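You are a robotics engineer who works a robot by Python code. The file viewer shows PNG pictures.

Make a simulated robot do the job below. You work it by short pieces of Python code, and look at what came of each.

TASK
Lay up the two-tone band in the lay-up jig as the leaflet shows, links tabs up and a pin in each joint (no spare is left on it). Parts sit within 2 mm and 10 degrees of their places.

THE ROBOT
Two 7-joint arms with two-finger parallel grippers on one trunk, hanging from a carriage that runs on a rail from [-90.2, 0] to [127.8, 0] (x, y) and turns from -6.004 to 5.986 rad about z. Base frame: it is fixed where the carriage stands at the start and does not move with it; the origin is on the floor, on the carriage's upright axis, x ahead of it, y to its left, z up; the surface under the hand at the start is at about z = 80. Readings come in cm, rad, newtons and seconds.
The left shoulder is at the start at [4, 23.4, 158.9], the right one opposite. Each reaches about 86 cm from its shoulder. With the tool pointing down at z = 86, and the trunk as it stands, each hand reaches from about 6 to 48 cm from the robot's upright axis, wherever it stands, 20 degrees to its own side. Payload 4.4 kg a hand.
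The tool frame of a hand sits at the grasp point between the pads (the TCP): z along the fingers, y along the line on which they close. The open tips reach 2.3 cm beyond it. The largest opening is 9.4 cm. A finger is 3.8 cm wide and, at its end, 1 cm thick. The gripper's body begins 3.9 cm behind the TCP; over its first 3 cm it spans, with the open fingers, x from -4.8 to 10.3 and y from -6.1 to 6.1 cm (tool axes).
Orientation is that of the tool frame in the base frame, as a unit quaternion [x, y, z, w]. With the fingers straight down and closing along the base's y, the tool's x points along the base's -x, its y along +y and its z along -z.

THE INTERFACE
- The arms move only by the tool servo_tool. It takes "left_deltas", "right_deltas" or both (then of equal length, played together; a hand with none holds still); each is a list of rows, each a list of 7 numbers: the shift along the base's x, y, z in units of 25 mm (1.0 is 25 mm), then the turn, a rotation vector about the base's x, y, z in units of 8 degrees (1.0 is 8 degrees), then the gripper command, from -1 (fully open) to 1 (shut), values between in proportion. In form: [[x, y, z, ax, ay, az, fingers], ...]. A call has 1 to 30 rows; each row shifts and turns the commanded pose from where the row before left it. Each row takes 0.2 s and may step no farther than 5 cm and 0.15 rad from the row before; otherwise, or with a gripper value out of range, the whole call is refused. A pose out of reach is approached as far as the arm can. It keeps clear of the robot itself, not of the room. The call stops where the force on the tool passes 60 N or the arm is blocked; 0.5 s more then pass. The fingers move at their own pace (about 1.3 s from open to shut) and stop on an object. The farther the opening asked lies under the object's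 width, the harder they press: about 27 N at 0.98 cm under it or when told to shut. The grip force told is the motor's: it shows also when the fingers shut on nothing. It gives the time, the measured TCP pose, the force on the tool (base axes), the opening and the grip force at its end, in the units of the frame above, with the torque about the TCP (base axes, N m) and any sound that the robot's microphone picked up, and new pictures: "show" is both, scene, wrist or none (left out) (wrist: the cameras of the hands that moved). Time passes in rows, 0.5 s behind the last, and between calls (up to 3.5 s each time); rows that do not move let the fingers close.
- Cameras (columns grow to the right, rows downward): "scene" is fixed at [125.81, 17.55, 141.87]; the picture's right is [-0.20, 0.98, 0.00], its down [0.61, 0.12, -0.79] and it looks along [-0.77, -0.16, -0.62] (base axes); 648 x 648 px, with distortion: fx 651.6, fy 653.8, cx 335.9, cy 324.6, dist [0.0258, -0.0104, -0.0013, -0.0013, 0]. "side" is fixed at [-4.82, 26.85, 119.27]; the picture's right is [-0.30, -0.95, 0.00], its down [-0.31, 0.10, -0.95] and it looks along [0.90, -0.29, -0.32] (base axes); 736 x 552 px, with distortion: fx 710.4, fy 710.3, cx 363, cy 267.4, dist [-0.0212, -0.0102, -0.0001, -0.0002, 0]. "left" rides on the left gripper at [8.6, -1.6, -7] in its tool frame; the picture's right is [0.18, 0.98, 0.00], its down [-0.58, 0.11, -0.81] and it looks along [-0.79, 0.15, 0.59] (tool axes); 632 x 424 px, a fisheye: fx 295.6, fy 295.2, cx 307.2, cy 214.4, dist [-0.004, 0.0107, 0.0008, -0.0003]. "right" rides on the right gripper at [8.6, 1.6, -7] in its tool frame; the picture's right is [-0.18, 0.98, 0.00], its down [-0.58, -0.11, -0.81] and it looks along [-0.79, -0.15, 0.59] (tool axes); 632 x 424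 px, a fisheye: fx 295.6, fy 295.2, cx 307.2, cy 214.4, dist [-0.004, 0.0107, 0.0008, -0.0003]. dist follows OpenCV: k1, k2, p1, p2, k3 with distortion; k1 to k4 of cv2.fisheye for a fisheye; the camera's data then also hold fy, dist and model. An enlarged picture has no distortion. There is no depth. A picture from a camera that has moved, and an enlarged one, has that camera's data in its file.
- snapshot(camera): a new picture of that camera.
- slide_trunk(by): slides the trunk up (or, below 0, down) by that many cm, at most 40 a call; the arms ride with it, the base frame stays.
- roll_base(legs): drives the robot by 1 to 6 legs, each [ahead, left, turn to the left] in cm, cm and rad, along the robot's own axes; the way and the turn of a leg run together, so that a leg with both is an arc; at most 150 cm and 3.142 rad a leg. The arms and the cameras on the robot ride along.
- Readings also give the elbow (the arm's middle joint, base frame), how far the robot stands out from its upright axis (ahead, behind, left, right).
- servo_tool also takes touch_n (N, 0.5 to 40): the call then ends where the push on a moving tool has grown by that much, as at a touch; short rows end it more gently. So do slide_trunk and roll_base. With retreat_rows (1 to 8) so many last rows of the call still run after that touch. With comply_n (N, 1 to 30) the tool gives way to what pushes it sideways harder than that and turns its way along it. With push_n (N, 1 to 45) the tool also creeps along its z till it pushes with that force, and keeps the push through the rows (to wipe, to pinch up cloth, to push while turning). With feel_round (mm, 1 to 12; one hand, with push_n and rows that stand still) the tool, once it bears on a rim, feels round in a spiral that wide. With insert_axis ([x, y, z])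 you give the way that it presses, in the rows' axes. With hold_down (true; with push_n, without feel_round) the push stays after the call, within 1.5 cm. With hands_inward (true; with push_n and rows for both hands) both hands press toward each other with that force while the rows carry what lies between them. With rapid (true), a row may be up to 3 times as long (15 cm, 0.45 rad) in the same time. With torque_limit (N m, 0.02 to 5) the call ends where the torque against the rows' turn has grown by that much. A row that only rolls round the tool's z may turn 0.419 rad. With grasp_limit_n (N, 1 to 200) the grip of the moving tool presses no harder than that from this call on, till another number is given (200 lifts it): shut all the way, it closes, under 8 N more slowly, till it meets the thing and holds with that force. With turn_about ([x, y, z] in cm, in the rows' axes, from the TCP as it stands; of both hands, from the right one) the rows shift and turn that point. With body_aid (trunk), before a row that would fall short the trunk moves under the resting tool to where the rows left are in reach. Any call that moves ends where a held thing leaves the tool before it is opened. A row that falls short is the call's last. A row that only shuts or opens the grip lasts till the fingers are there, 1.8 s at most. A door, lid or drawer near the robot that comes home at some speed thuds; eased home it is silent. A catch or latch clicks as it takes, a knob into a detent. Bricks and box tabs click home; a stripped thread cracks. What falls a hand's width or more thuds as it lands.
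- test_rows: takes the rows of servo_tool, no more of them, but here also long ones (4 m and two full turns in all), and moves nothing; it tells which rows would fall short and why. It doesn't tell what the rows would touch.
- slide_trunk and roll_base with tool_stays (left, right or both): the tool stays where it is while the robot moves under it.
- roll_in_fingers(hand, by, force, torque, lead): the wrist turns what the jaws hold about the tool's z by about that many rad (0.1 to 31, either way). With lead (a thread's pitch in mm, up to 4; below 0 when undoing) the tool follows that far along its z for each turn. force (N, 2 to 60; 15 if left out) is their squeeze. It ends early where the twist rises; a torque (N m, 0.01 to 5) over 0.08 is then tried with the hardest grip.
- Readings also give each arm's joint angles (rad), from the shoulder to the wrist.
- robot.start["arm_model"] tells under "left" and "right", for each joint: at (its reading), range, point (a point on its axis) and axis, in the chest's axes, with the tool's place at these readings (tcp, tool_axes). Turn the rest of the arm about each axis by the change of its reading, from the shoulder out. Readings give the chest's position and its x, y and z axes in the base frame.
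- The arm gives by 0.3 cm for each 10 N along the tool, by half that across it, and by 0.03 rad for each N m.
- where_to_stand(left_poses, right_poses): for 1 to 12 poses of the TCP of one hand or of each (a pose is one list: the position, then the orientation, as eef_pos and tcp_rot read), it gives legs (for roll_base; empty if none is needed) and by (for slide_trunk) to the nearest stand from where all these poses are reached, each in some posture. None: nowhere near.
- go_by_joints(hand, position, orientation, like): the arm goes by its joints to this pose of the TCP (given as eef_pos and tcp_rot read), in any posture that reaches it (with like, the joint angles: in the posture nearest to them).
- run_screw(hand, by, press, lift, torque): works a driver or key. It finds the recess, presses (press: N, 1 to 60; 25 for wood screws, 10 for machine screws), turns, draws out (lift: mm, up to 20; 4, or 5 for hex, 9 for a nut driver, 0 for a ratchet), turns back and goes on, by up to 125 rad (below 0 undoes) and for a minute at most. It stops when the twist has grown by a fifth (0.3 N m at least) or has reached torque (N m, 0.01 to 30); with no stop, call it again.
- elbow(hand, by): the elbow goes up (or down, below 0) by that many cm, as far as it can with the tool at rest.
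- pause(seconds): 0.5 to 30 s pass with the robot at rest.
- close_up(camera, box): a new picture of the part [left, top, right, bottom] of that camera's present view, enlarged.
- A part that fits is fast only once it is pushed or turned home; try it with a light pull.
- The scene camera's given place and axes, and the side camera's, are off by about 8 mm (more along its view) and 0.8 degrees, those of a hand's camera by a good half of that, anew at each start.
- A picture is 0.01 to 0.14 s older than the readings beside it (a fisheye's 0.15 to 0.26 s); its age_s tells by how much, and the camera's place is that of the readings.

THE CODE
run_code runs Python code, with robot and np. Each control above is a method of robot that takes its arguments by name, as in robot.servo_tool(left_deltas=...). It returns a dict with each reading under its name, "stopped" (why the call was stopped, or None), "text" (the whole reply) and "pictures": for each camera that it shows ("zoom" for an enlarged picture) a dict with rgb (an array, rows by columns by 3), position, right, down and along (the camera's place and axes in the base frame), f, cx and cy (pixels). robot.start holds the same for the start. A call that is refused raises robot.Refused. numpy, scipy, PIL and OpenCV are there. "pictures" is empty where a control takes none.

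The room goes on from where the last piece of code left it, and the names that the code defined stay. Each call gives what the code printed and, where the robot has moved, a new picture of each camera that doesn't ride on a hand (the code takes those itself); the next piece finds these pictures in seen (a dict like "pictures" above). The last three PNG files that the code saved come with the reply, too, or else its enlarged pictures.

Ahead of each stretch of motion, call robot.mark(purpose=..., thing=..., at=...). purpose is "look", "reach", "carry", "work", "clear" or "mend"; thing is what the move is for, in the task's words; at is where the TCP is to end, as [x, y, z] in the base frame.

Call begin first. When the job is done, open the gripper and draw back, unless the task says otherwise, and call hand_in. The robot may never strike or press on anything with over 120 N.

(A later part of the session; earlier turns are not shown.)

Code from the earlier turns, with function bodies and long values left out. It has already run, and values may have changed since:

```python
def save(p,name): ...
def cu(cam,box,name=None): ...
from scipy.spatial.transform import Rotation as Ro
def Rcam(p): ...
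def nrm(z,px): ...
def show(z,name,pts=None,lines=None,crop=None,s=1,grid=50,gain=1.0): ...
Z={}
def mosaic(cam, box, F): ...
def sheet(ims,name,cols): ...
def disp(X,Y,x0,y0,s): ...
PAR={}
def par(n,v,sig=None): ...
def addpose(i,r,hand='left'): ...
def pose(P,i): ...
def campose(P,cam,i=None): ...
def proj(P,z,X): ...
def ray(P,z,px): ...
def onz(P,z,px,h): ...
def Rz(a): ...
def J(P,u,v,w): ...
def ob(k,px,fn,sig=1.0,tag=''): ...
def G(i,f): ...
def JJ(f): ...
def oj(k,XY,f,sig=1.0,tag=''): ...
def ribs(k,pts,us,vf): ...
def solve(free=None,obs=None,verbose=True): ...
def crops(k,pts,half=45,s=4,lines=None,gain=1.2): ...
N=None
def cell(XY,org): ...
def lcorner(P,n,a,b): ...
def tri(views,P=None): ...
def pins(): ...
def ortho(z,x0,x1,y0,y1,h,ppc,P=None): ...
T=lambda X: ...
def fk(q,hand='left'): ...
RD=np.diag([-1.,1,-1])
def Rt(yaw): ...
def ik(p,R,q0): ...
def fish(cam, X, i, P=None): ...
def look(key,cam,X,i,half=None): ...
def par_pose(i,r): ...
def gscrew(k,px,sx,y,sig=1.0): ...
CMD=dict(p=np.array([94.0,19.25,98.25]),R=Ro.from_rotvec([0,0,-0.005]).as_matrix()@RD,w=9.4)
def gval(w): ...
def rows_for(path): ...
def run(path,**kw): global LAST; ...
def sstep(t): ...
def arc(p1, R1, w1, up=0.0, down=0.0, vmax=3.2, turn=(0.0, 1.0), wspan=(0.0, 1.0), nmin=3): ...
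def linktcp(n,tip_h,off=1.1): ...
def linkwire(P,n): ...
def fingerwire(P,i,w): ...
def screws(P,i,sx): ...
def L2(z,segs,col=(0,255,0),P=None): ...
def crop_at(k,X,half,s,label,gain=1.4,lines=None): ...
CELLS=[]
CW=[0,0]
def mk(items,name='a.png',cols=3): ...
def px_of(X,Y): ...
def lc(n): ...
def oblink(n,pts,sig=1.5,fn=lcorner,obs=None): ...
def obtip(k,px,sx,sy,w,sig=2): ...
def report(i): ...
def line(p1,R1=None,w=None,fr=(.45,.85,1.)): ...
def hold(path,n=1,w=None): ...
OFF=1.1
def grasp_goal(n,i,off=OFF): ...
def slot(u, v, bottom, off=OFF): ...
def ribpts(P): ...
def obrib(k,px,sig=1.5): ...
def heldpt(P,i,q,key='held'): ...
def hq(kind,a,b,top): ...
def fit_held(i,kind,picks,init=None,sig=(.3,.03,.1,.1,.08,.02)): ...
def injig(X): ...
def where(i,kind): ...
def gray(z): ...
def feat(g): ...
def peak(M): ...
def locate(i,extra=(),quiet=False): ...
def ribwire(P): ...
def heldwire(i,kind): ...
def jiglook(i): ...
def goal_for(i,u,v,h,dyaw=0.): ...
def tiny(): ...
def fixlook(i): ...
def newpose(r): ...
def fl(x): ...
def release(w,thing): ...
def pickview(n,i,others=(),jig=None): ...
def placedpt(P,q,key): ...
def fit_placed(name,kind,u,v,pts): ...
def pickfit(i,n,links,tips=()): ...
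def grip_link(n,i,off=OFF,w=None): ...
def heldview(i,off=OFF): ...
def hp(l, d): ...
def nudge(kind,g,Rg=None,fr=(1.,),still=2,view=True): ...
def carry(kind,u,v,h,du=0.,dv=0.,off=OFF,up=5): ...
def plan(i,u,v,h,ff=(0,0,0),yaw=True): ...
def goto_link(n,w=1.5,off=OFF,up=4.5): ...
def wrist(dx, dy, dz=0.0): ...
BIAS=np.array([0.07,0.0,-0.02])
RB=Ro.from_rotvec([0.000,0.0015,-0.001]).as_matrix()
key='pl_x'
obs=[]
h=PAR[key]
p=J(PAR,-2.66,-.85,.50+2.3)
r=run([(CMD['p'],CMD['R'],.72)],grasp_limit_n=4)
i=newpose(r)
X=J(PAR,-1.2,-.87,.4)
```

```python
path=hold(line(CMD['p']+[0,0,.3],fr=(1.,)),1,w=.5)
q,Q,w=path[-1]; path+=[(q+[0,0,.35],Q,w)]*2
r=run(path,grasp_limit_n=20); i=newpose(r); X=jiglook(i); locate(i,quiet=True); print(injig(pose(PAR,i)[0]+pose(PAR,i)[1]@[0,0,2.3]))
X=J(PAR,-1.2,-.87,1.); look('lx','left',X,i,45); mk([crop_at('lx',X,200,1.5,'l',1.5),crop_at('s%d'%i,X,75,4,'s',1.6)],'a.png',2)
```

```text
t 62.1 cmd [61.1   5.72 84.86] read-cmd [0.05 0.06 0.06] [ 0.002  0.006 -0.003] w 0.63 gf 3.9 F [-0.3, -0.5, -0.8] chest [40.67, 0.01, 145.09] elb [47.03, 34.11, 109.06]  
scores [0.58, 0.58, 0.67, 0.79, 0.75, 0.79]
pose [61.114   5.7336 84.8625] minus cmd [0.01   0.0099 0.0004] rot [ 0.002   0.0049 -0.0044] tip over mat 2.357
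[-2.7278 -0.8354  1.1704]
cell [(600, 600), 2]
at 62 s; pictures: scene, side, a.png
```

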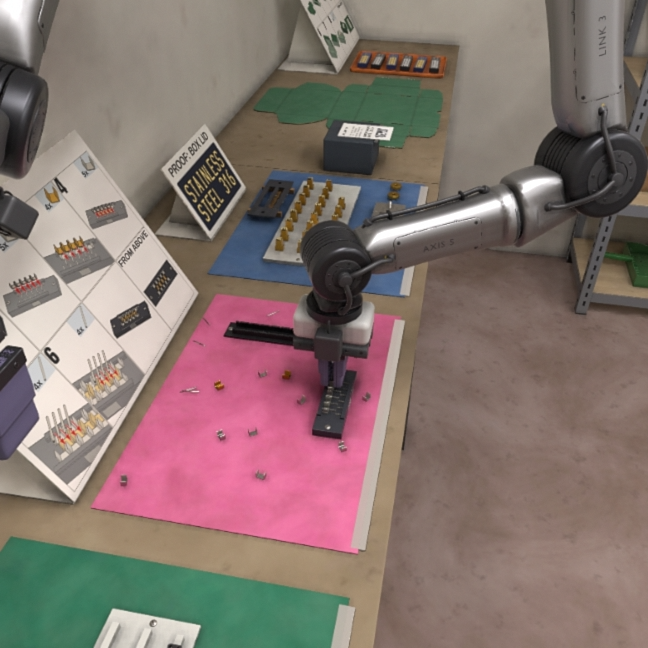

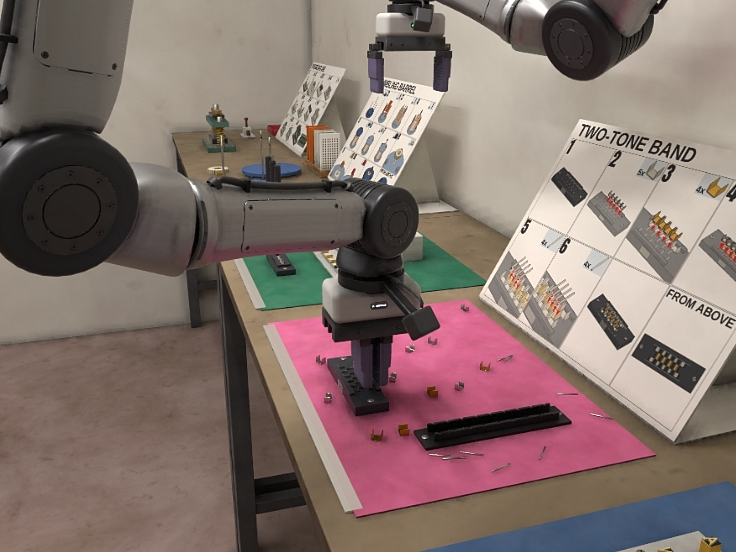

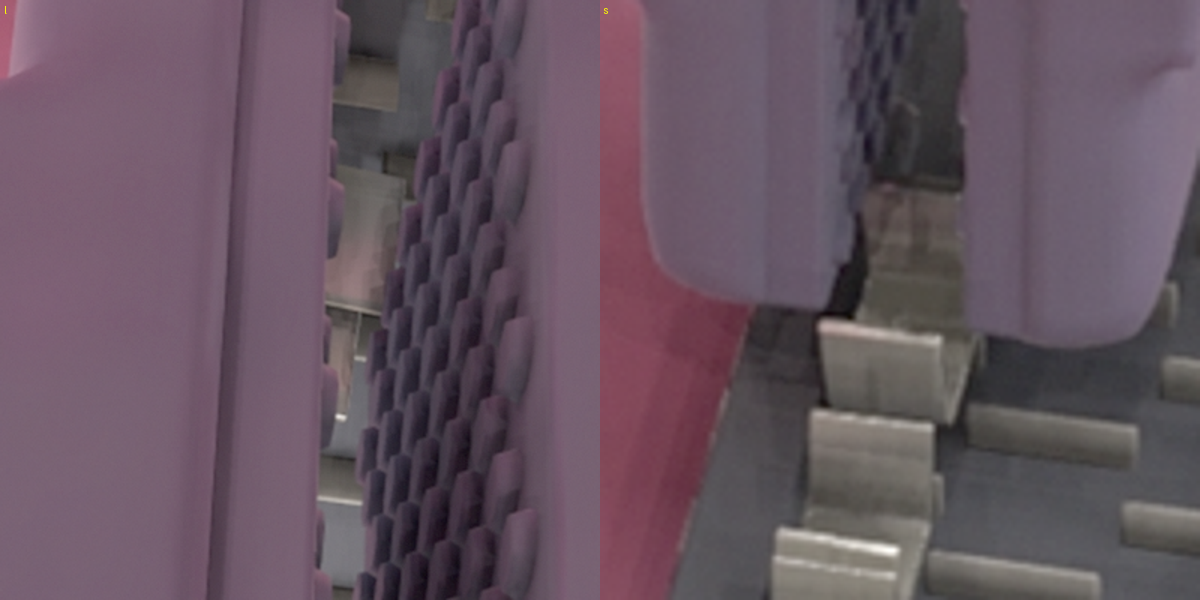

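```python
look('sx','scene',X,i); look('dx','side',X,i)
mk([crop_at('lx',X,140,2.5,'l',1.7),crop_at('sx',X+[0,0,-.1],44,8,'s',1.6),crop_at('dx',X,70,5,'d',1.8)],'a.png',3)
```

```text
cell [(704, 704), 3]
at 62 s; pictures: none, as the robot has not moved
```

View /workdir/runs/start0/a.png

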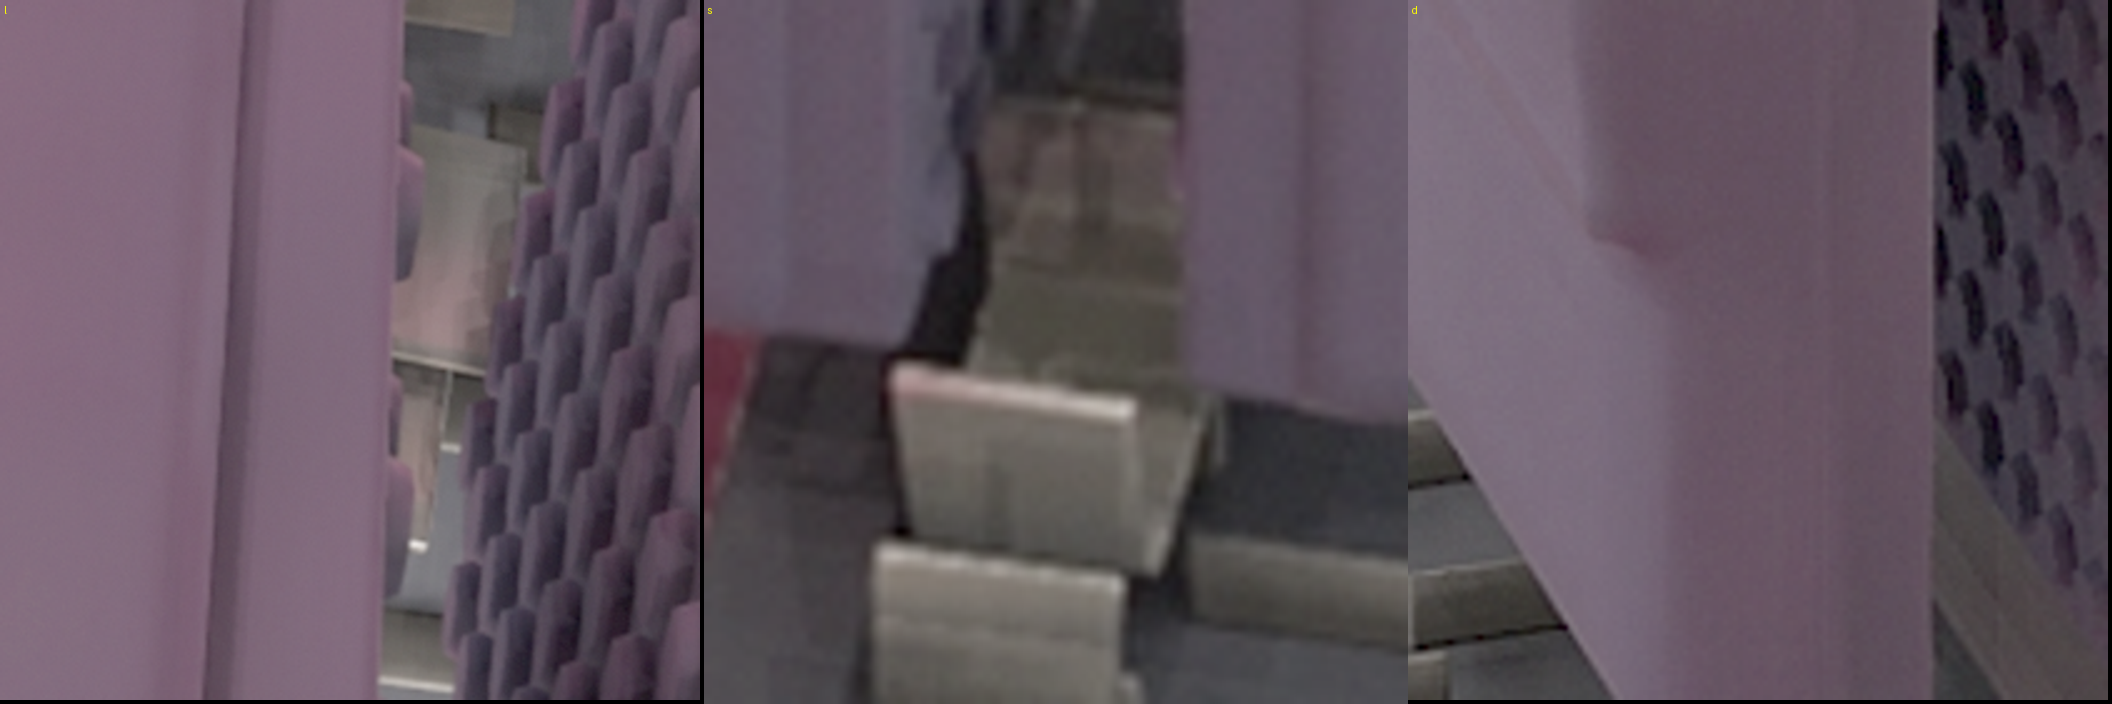

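```python
fit_held(i,'S',[(px_of(892,373),(1,-1,1)),(px_of(1134,406),(1,1,1)),(px_of(911,535),(1,-1,0)),(px_of(1157,576),(1,1,0)),(px_of(526,147),(-1,1,0)),(px_of(427,546),(1,1,1))],init=[1.5,0,-2.75,0,0,0],sig=(.3,.1,.3,.2,.2,.05))
z=Z['lx']
mk([crop_at('lx',X,140,2.5,'l',1.7,lines=L2(z,heldwire(i,'S'))),crop_at('sx',X+[0,0,-.1],44,8,'s',1.6,lines=L2(Z['sx'],heldwire(i,'S')))],'a.png',2)
```

```text
held/sx 0.5; held/lx 0.4
held [ 1.4147  0.0068 -2.9044  0.0423  0.1741 -0.0548] [0.0109 0.0061 0.0075 0.0125 0.0155 0.0093]
floor centre in jig [-1.3152 -0.8317  0.5612] top [-1.1802 -0.8698  1.3193] tip h 1.170 rot deg [ 2.5547 10.1686 -3.3257]
cell [(704, 704), 2]
at 62 s; pictures: a.png
```

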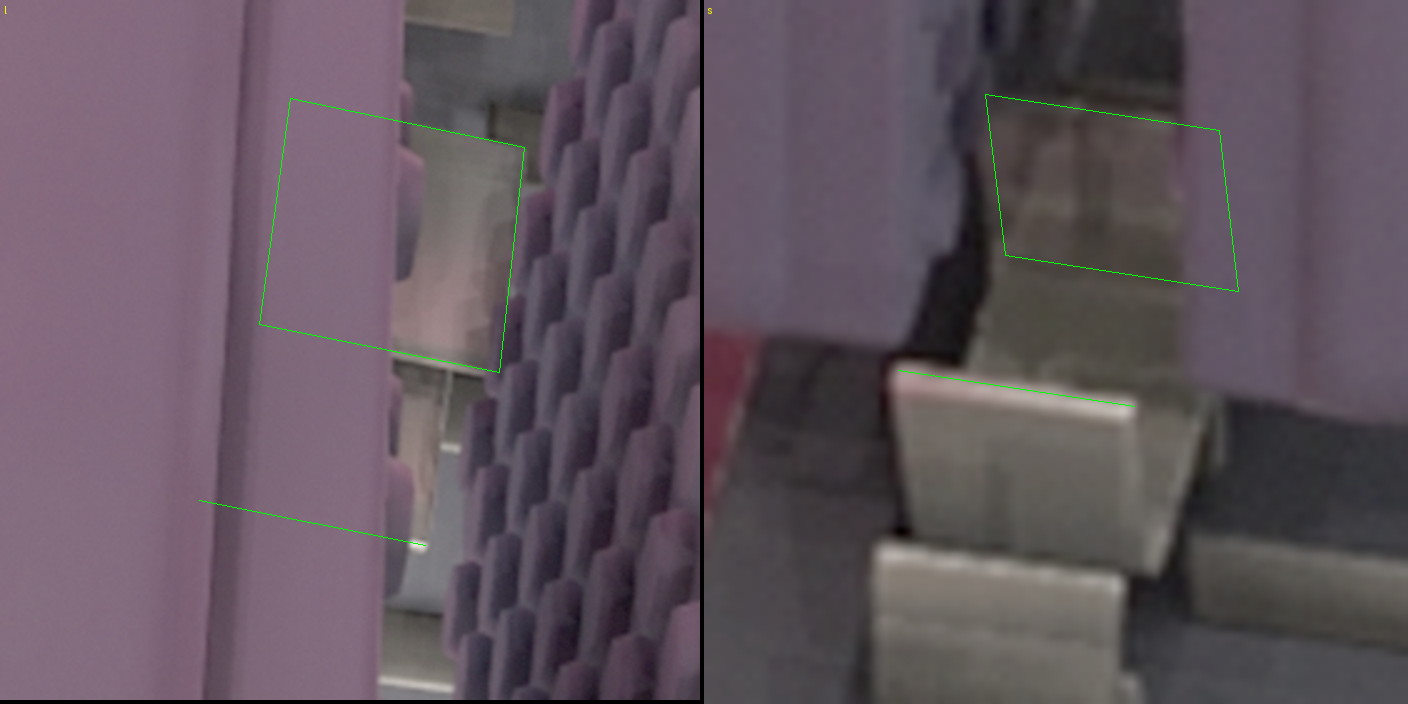

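```python
g,Rg=goal_for(i,-1.23,-.865,.42,.055); print(g-CMD['p'])
r=run(hold(line(g,Rg,fr=(1.,)),2)); i=newpose(r); X=jiglook(i); locate(i,quiet=True); where(i,'S')
X=J(PAR,-1.2,-.87,.8); look('lx','left',X,i,45)
mk([crop_at('lx',X,140,2,'l',1.7,lines=L2(Z['lx'],heldwire(i,'S'))+L2(Z['lx'],ribwire(PAR),(255,255,0))),crop_at('s%d'%i,X+[0,0,-.1],47,6,'s',1.6,lines=L2(Z['s%d'%i],heldwire(i,'S')))],'a.png',2)
```

```text
[ 0.0878 -0.1106 -0.1412]
t 62.8 cmd [61.19  5.61 84.72] read-cmd [-0.05  0.02 -0.05] [-0.     0.001  0.002] w 0.64 gf 4.0 F [-0.4, -0.2, 0.9] chest [40.67, 0.01, 145.09] elb [46.44, 33.7, 109.06]  
scores [0.65, 0.6, 0.74, 0.84, 0.79, 0.82]
pose [61.2643  5.648  84.7184] minus cmd [ 0.0726  0.0349 -0.0024] rot [0.0022 0.0016 0.    ] tip over mat 2.213
floor centre in jig [-1.1579 -0.8327  0.422 ] top [-1.0234 -0.863   1.1805] tip h 1.026 rot deg [ 2.2738 10.043   0.0754]
cell [(564, 564), 2]
at 63 s; pictures: scene, side, a.png
```

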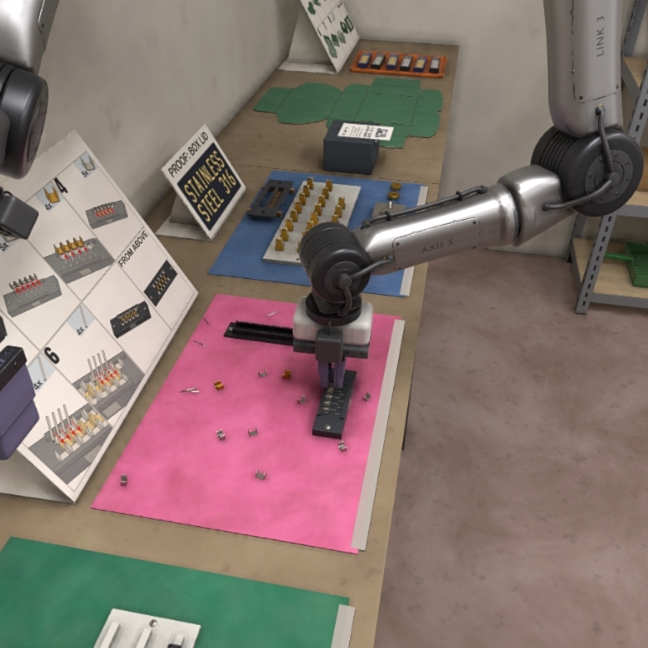

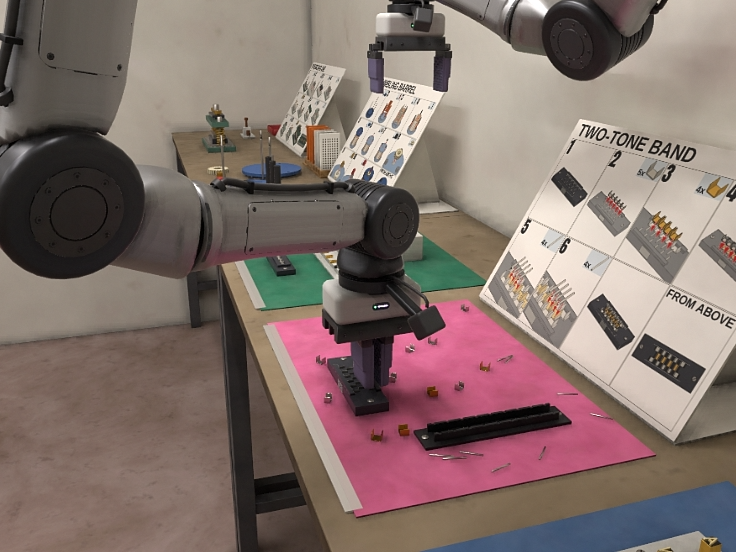

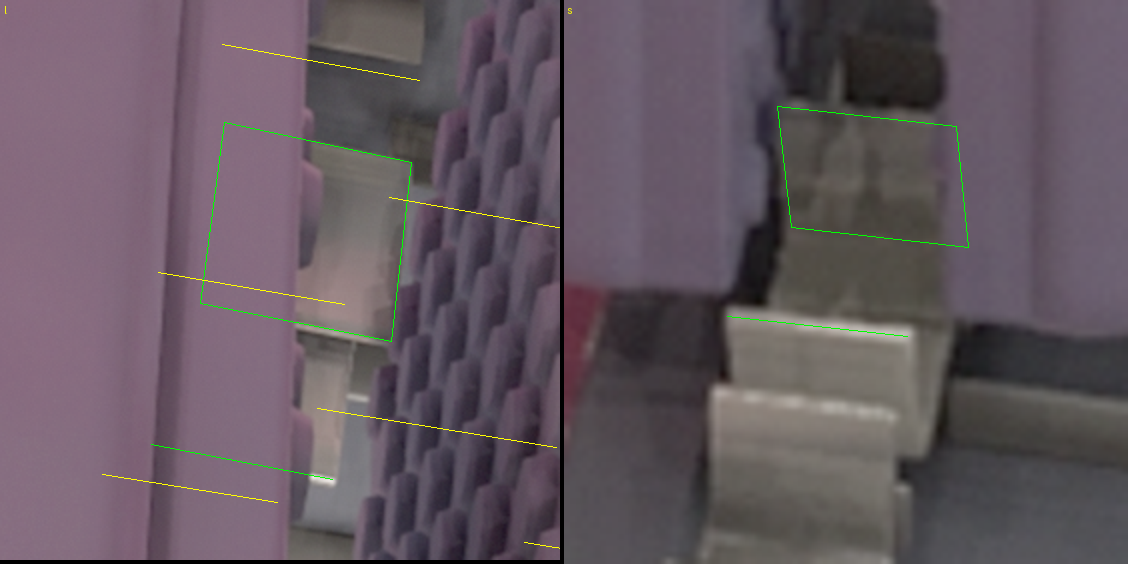

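```python
g,Rg=goal_for(i,-1.235,-.86,.13); print(g-CMD['p'])
r=run(hold(line(g,Rg,fr=(1.,)),2),touch_n=4); i=newpose(r); X=jiglook(i); locate(i,quiet=True); where(i,'S')
X=J(PAR,-1.2,-.87,.5); look('lx','left',X,i,45)
mk([crop_at('lx',X,140,2,'l',1.7,lines=L2(Z['lx'],heldwire(i,'S'))+L2(Z['lx'],ribwire(PAR),(255,255,0))),crop_at('s%d'%i,X+[0,0,-.1],47,6,'s',1.6,lines=L2(Z['s%d'%i],heldwire(i,'S')))],'a.png',2)
```

```text
[-0.0771 -0.0273 -0.292 ]
t 63.6 cmd [61.11  5.59 84.43] read-cmd [-0.   -0.03 -0.09] [0.002 0.002 0.002] w 0.64 gf 4.4 F [-0.2, 0.8, -0.1] chest [40.67, 0.02, 145.09] elb [46.59, 33.59, 108.61]  
scores [0.65, 0.62, 0.79, 0.8, 0.78, 0.8]
pose [61.1909  5.5781 84.4644] minus cmd [ 0.0762 -0.0077  0.0356] rot [ 0.003   0.0018 -0.0003] tip over mat 1.959
floor centre in jig [-1.232  -0.9006  0.1677] top [-1.0974 -0.9316  0.9261] tip h 0.772 rot deg [ 2.3224 10.0561  0.0629]
cell [(564, 564), 2]
at 64 s; pictures: scene, side, a.png
```

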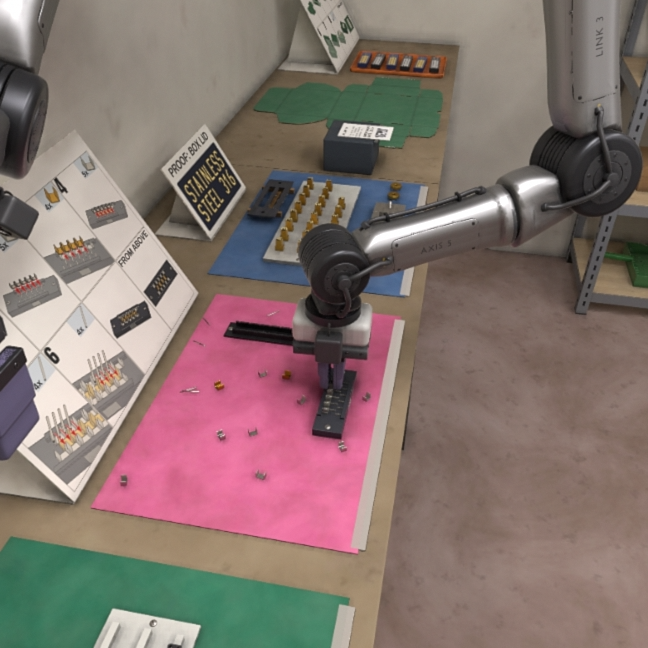

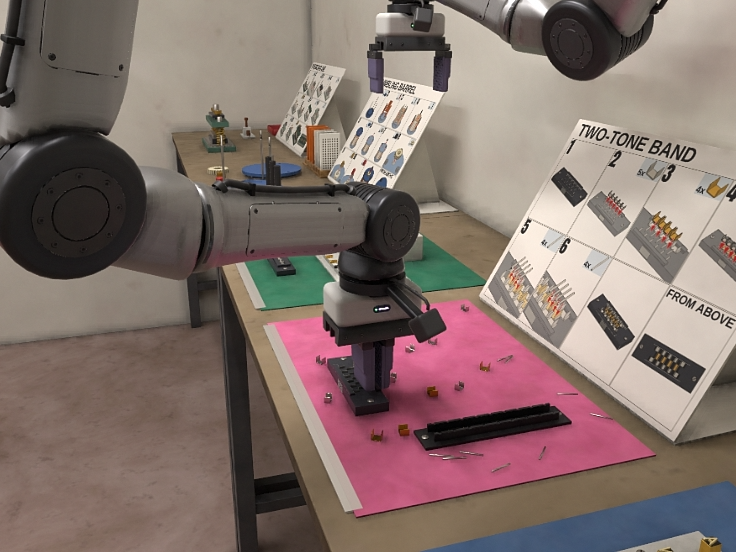

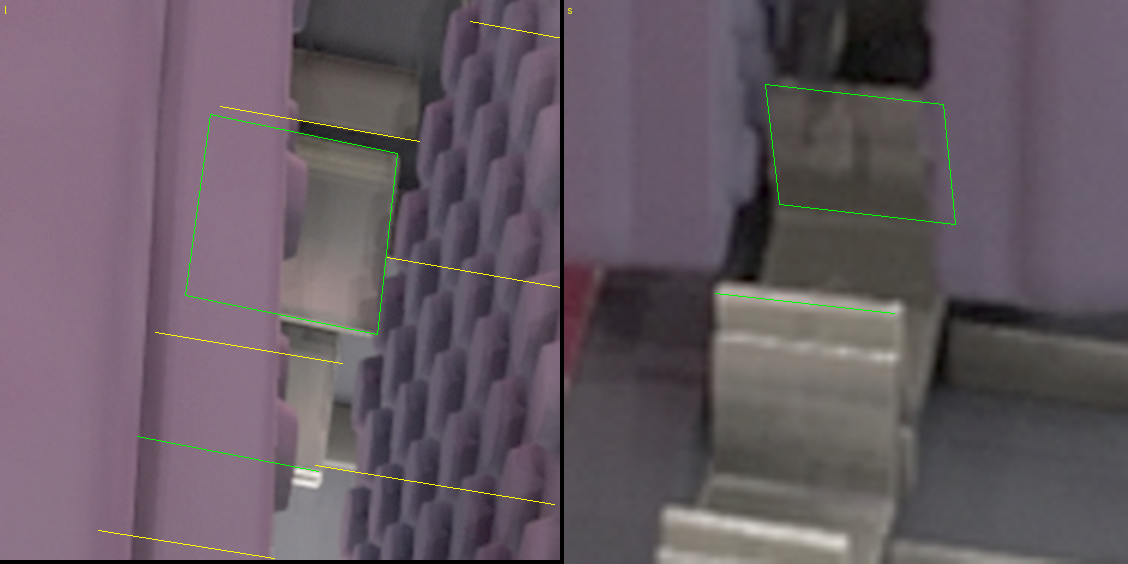

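```python
r=run(release(1.2,"silver link"))
i=goto_link('S7'); pickview('S7',i,['S3'],(-.6,-.87))
```

```text
t 64.4 cmd [61.11  5.59 84.43] read-cmd [-0.   -0.03 -0.09] [ 0.002  0.002 -0.002] w 1.25 gf 0.0 F [0.3, 0.9, -0.4] chest [40.67, 0.01, 145.09] elb [46.59, 33.59, 108.61]  
t 68.3 cmd [77.5   1.3  83.75] read-cmd [ 0.05 -0.05  0.03] [ 0.     0.004 -0.003] w 1.53 gf 0.0 F [0.1, 0.2, -0.4] chest [40.6, -0.02, 145.11] elb [51.49, 19.16, 108.61]  
cell [(420, 420), 3]
at 68 s; pictures: scene, side, a.png
```

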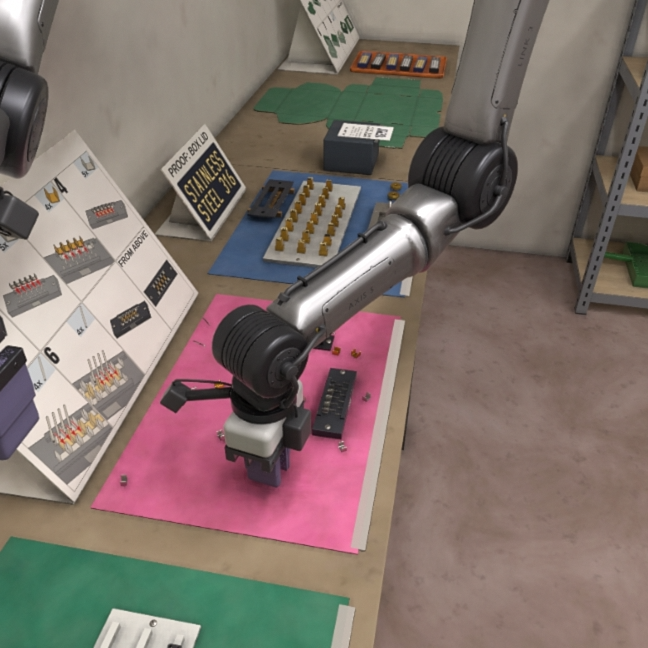

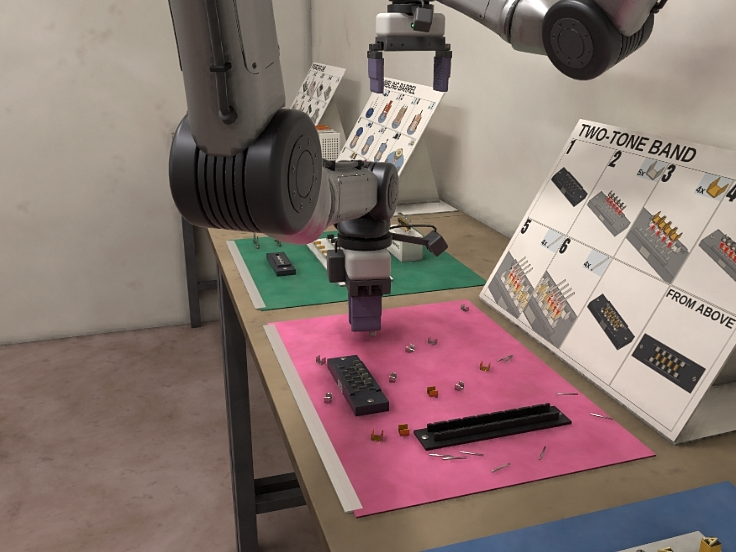

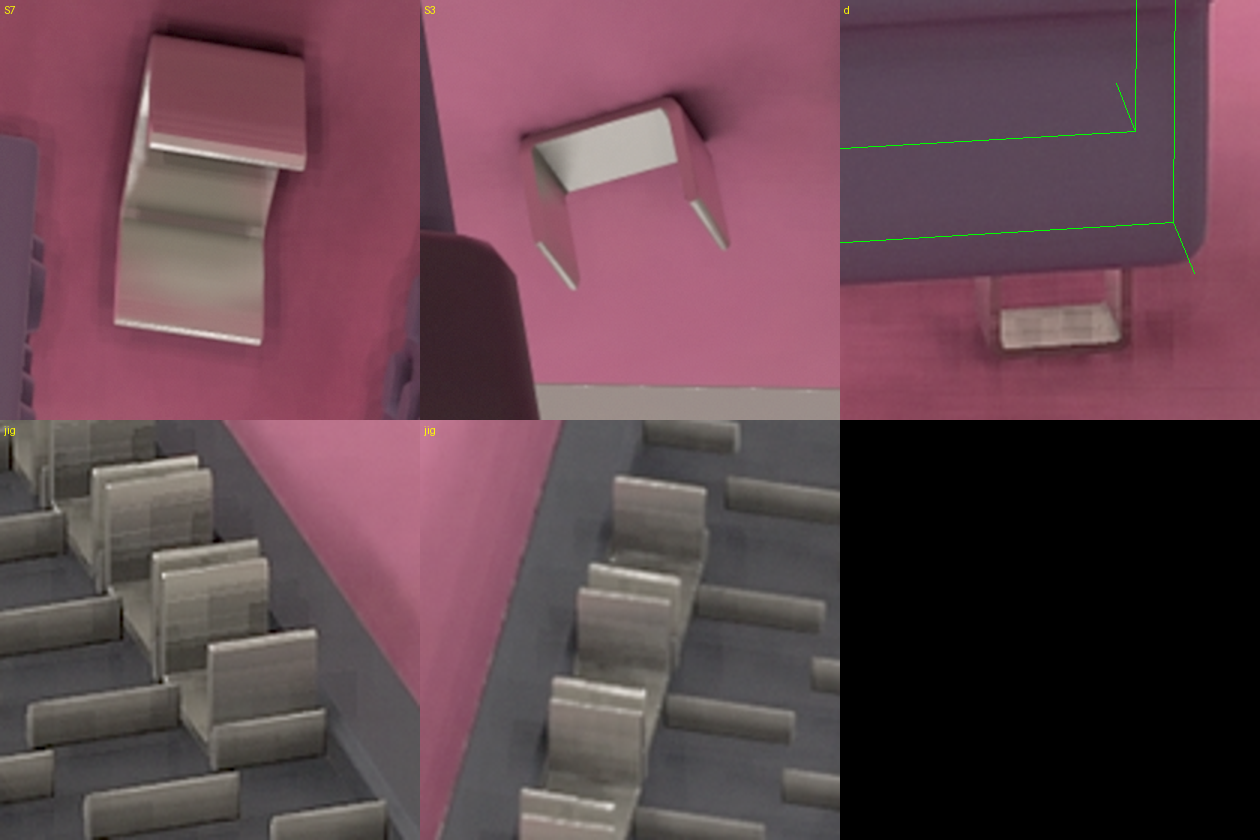

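```python
fit_placed('A3','S',-1.2,-.86,[(161,574),(266,560),(209,646),(316,632),(615,478),(706,490),(590,566),(680,578)])
pickfit(i,'S7',{'S7':[(148,146),(304,167),(115,321),(261,342)],'S3':[(538,243),(577,290),(691,200),(728,249)]})
DEPTH=.19
def grip_link(n,i,off=OFF,w=None):
    g,Rg=grasp_goal(n,i,off); print('final approach',g-CMD['p'])
    w=w or (.5 if n[0]=='S' else .78)
    r=run(hold(hold(line(g,Rg,fr=(.6,1.)),1),1,w=w),grasp_limit_n=6); return r
r=grip_link('S7',i)
if r['left_width']>.56:
    i=carry('S',-2.4,-.865,.50,du=-.12); heldview(i)
```

```text
pl/dJ 0.2; pl/sJ 0.2
A3 at [-1.1998 -0.852   0.0176] rot deg [ 0.6572 -0.1448  0.0373]
hl/l32 0.8; hl/l32S3 1.3
pose [77.5551  1.2992 83.7507] minus cmd [ 0.0522 -0.0049  0.0039] rot [ 0.      0.0043 -0.003 ] tip over mat 1.245
sd [0.006  0.0194 0.0236] link in tool [ 1.0912 -0.0267  2.7743]
final approach [ 0.0178  0.0049 -0.6639]
t 70.0 cmd [77.52  1.31 83.08] read-cmd [-0.05 -0.07  0.07] [0.    0.004 0.003] w 0.62 gf 12.3 F [0.3, 0.3, 0.1] chest [40.6, -0.02, 145.11] elb [51.66, 18.95, 108.52]  
t 74.1 cmd [62.34  5.71 84.79] read-cmd [-0.07  0.02 -0.09] [-0.    -0.002  0.003] w 0.65 gf 11.9 F [0.6, 0.2, -0.2] chest [40.6, -0.02, 145.07] elb [46.98, 33.69, 108.87]  
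scores [0.7, 0.7, 0.72, 0.88, 0.79, 0.83]
pose [62.3078  5.7656 84.7765] minus cmd [-0.0362  0.0573 -0.0164] rot [ 0.0007 -0.0023  0.0022] tip over mat 2.271
[0.024, 0.349, -1.093, 1.714, 0.178, -1.414, 1.096]
cell [(800, 800), 2]
at 74 s; pictures: scene, side, a.png
```

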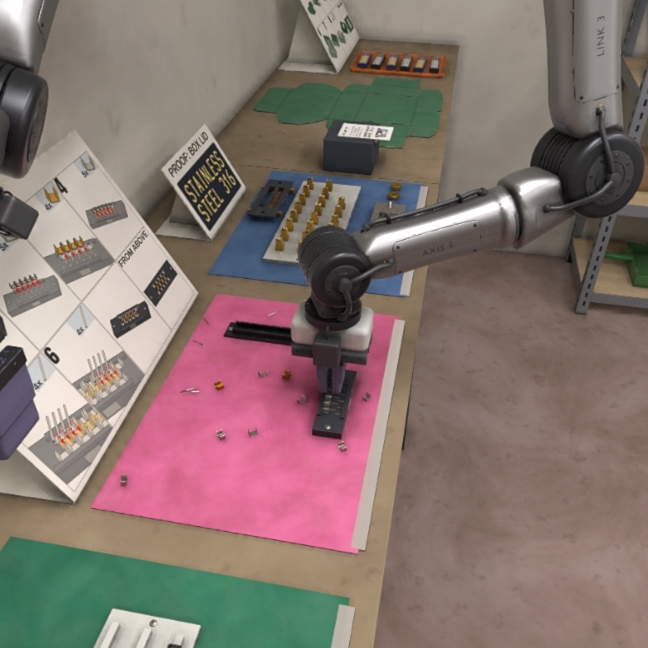

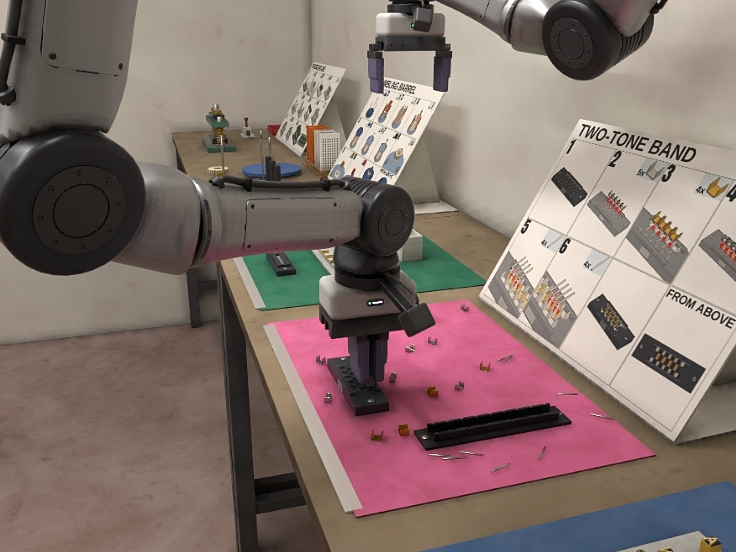

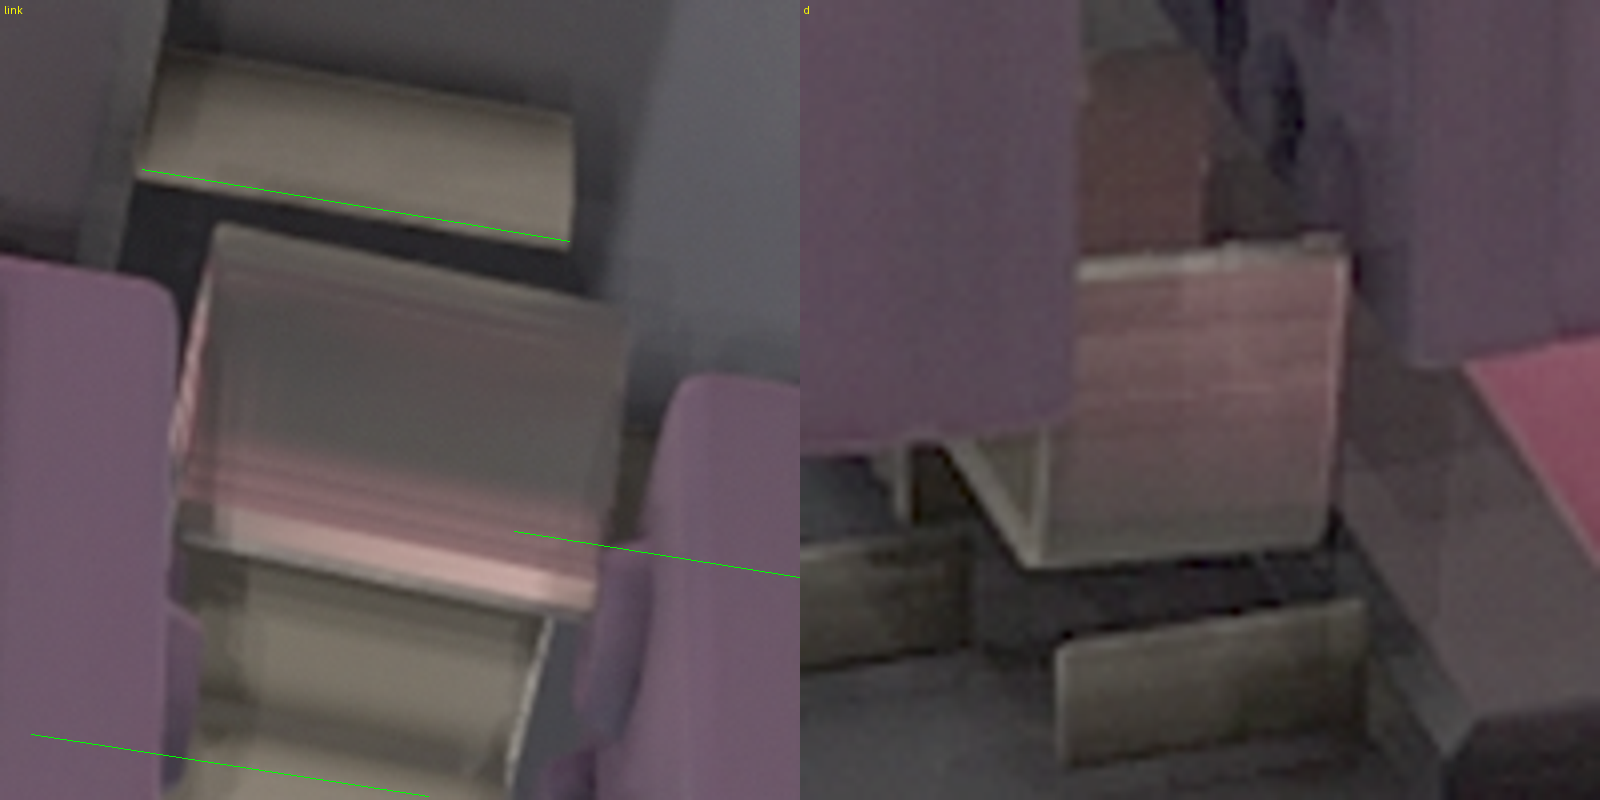

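```python
fit_held(i,'S',hp([(174,525),(596,603),(218,222),(630,306)],[(1350,240),N,(1325,545),(1026,570)]))
def plan(i,u,v,h,ff=(0,0,0),yaw=True,tip=.87):
    rot=Ro.from_matrix(pose(PAR,i)[1]@RD@Ro.from_rotvec(PAR['held'][3:]).as_matrix()).as_rotvec()
    dy=-rot[2] if yaw and abs(rot[2])>.025 else 0.
    hang=-PAR['held'][2]-2.3; h=max(h,tip-hang)
    g,Rg=goal_for(i,u,v,h,dy); g=g+np.array(ff); print('move',g-CMD['p'],'dyaw',dy,'h',h); return g,Rg
g,Rg=plan(i,-2.4,-.855,.25)
i=nudge('S',g,Rg,fr=(1.,),still=3)
```

```text
held/l33 0.6; held/d33 0.8
held [-1.0732  0.0474 -2.8602  0.0727 -0.0069  0.0076] [0.0096 0.0075 0.0104 0.0075 0.0105 0.011 ]
floor centre in jig [-2.5886 -0.7618  0.5202] top [-2.5964 -0.8183  1.289 ] tip h 1.084 rot deg [ 4.2047 -0.6066  0.6048]
move [ 0.1886 -0.0933 -0.2104] dyaw 0.0 h 0.30980808165508067
t 75.0 cmd [62.53  5.62 84.58] read-cmd [ 0.05  0.06 -0.19] [-0.    -0.004  0.003] w 0.65 gf 12.2 F [0.0, 0.6, -0.1] chest [40.6, -0.02, 145.07] elb [47.26, 33.33, 109.18]  
scores [0.77, 0.68, 0.75, 0.89, 0.83, 0.84]
pose [62.5535  5.6982 84.5825] minus cmd [ 0.021   0.0831 -0.    ] rot [ 0.0006 -0.0043  0.0021] tip over mat 2.077
floor centre in jig [-2.3373 -0.8292  0.3242] top [-2.3466 -0.8857  1.0929] tip h 0.891 rot deg [ 4.2014 -0.7179  0.6061]
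[0.028, 0.344, -1.093, 1.703, 0.18, -1.408, 1.093]
at 75 s; pictures: scene, side, a.png
```

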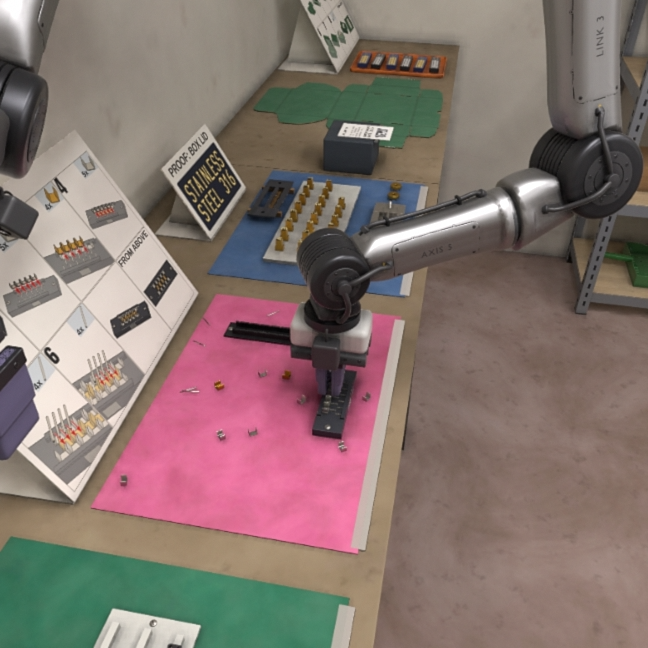

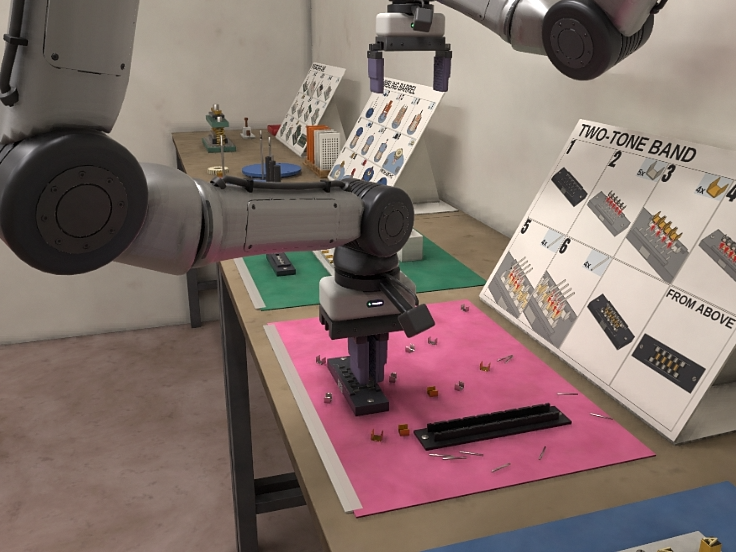

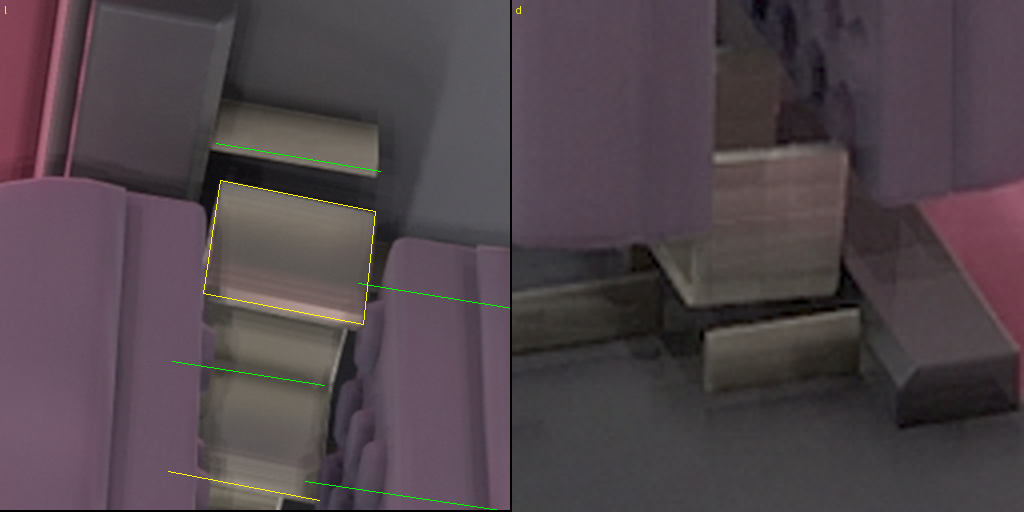

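```python
def letgo(kind):
    r=run(release(1.2 if kind=='S' else 1.45,("silver" if kind=='S' else "gold")+" link")); i=newpose(r); X=jiglook(i); locate(i,quiet=True)
    return i,X
i,X=letgo('S')
sheet([crop_at('l%d'%i,X,170,1.5,'l',1.4,lines=L2(Z['l%d'%i],ribwire(PAR)))[0],crop_at('d%d'%i,X,64,4,'d',1.6)[0]],'a.png',2)
```

```text
t 75.6 cmd [62.53  5.62 84.58] read-cmd [ 0.04  0.07 -0.19] [-0.    -0.004  0.003] w 1.22 gf 0.1 F [0.5, -0.1, -0.1] chest [40.6, -0.02, 145.07] elb [47.26, 33.33, 109.18]  
scores [0.71, 0.74, 0.82, 0.87, 0.86, 0.85]
pose [62.5475  5.7048 84.58  ] minus cmd [ 0.015   0.0897 -0.0026] rot [ 0.0006 -0.0045  0.0022] tip over mat 2.074
at 76 s; pictures: scene, side, a.png
```

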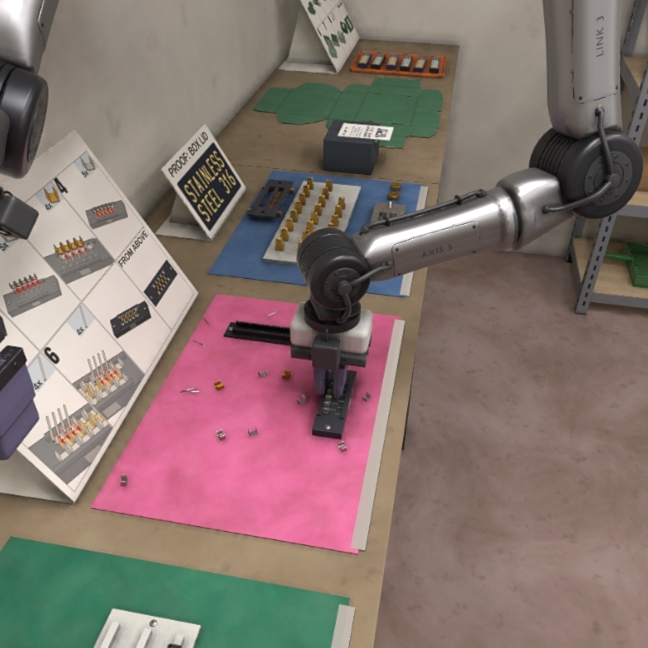

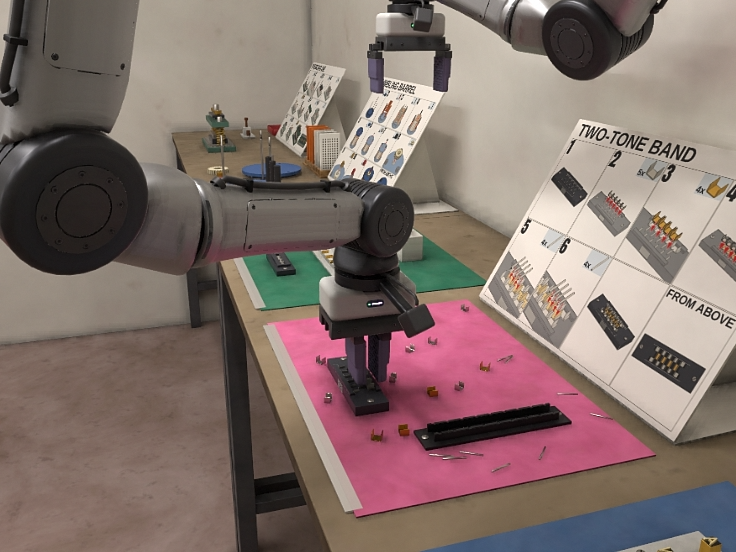

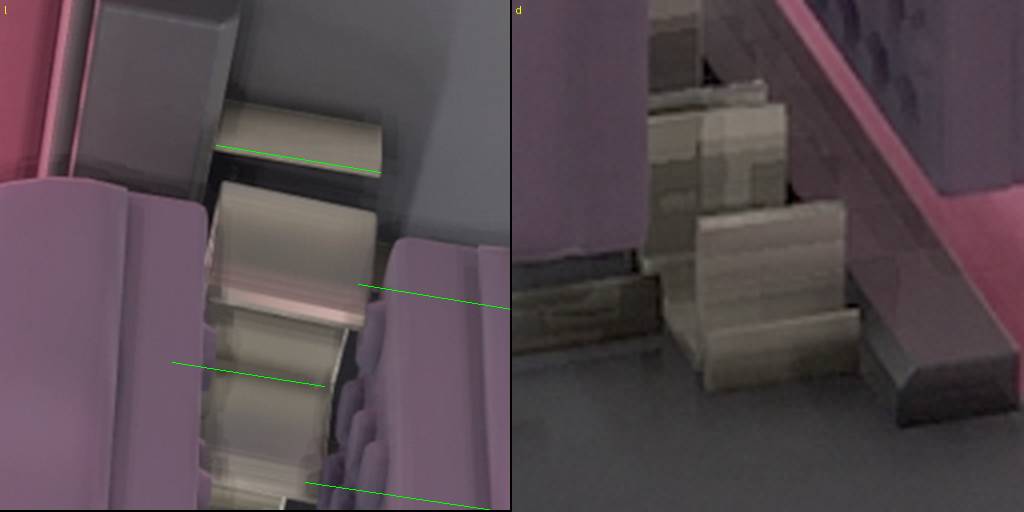

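```python
BIAS=np.array([0.04,0.02,-0.02]); RB=Ro.from_rotvec([0.0005,0.001,-0.0005]).as_matrix()
i=goto_link('G2',w=1.7,up=3.5); pickview('G2',i,['S1'],(-1.8,-.87))
```

```text
t 77.3 cmd [60.85 -1.23 83.75] read-cmd [-0.13 -0.02  0.05] [0.002 0.001 0.002] w 1.75 gf 0.1 F [-0.9, 0.6, -0.9] chest [40.56, -0.03, 145.06] elb [47.68, 27.74, 107.97]  
cell [(420, 420), 3]
at 77 s; pictures: scene, side, a.png
```

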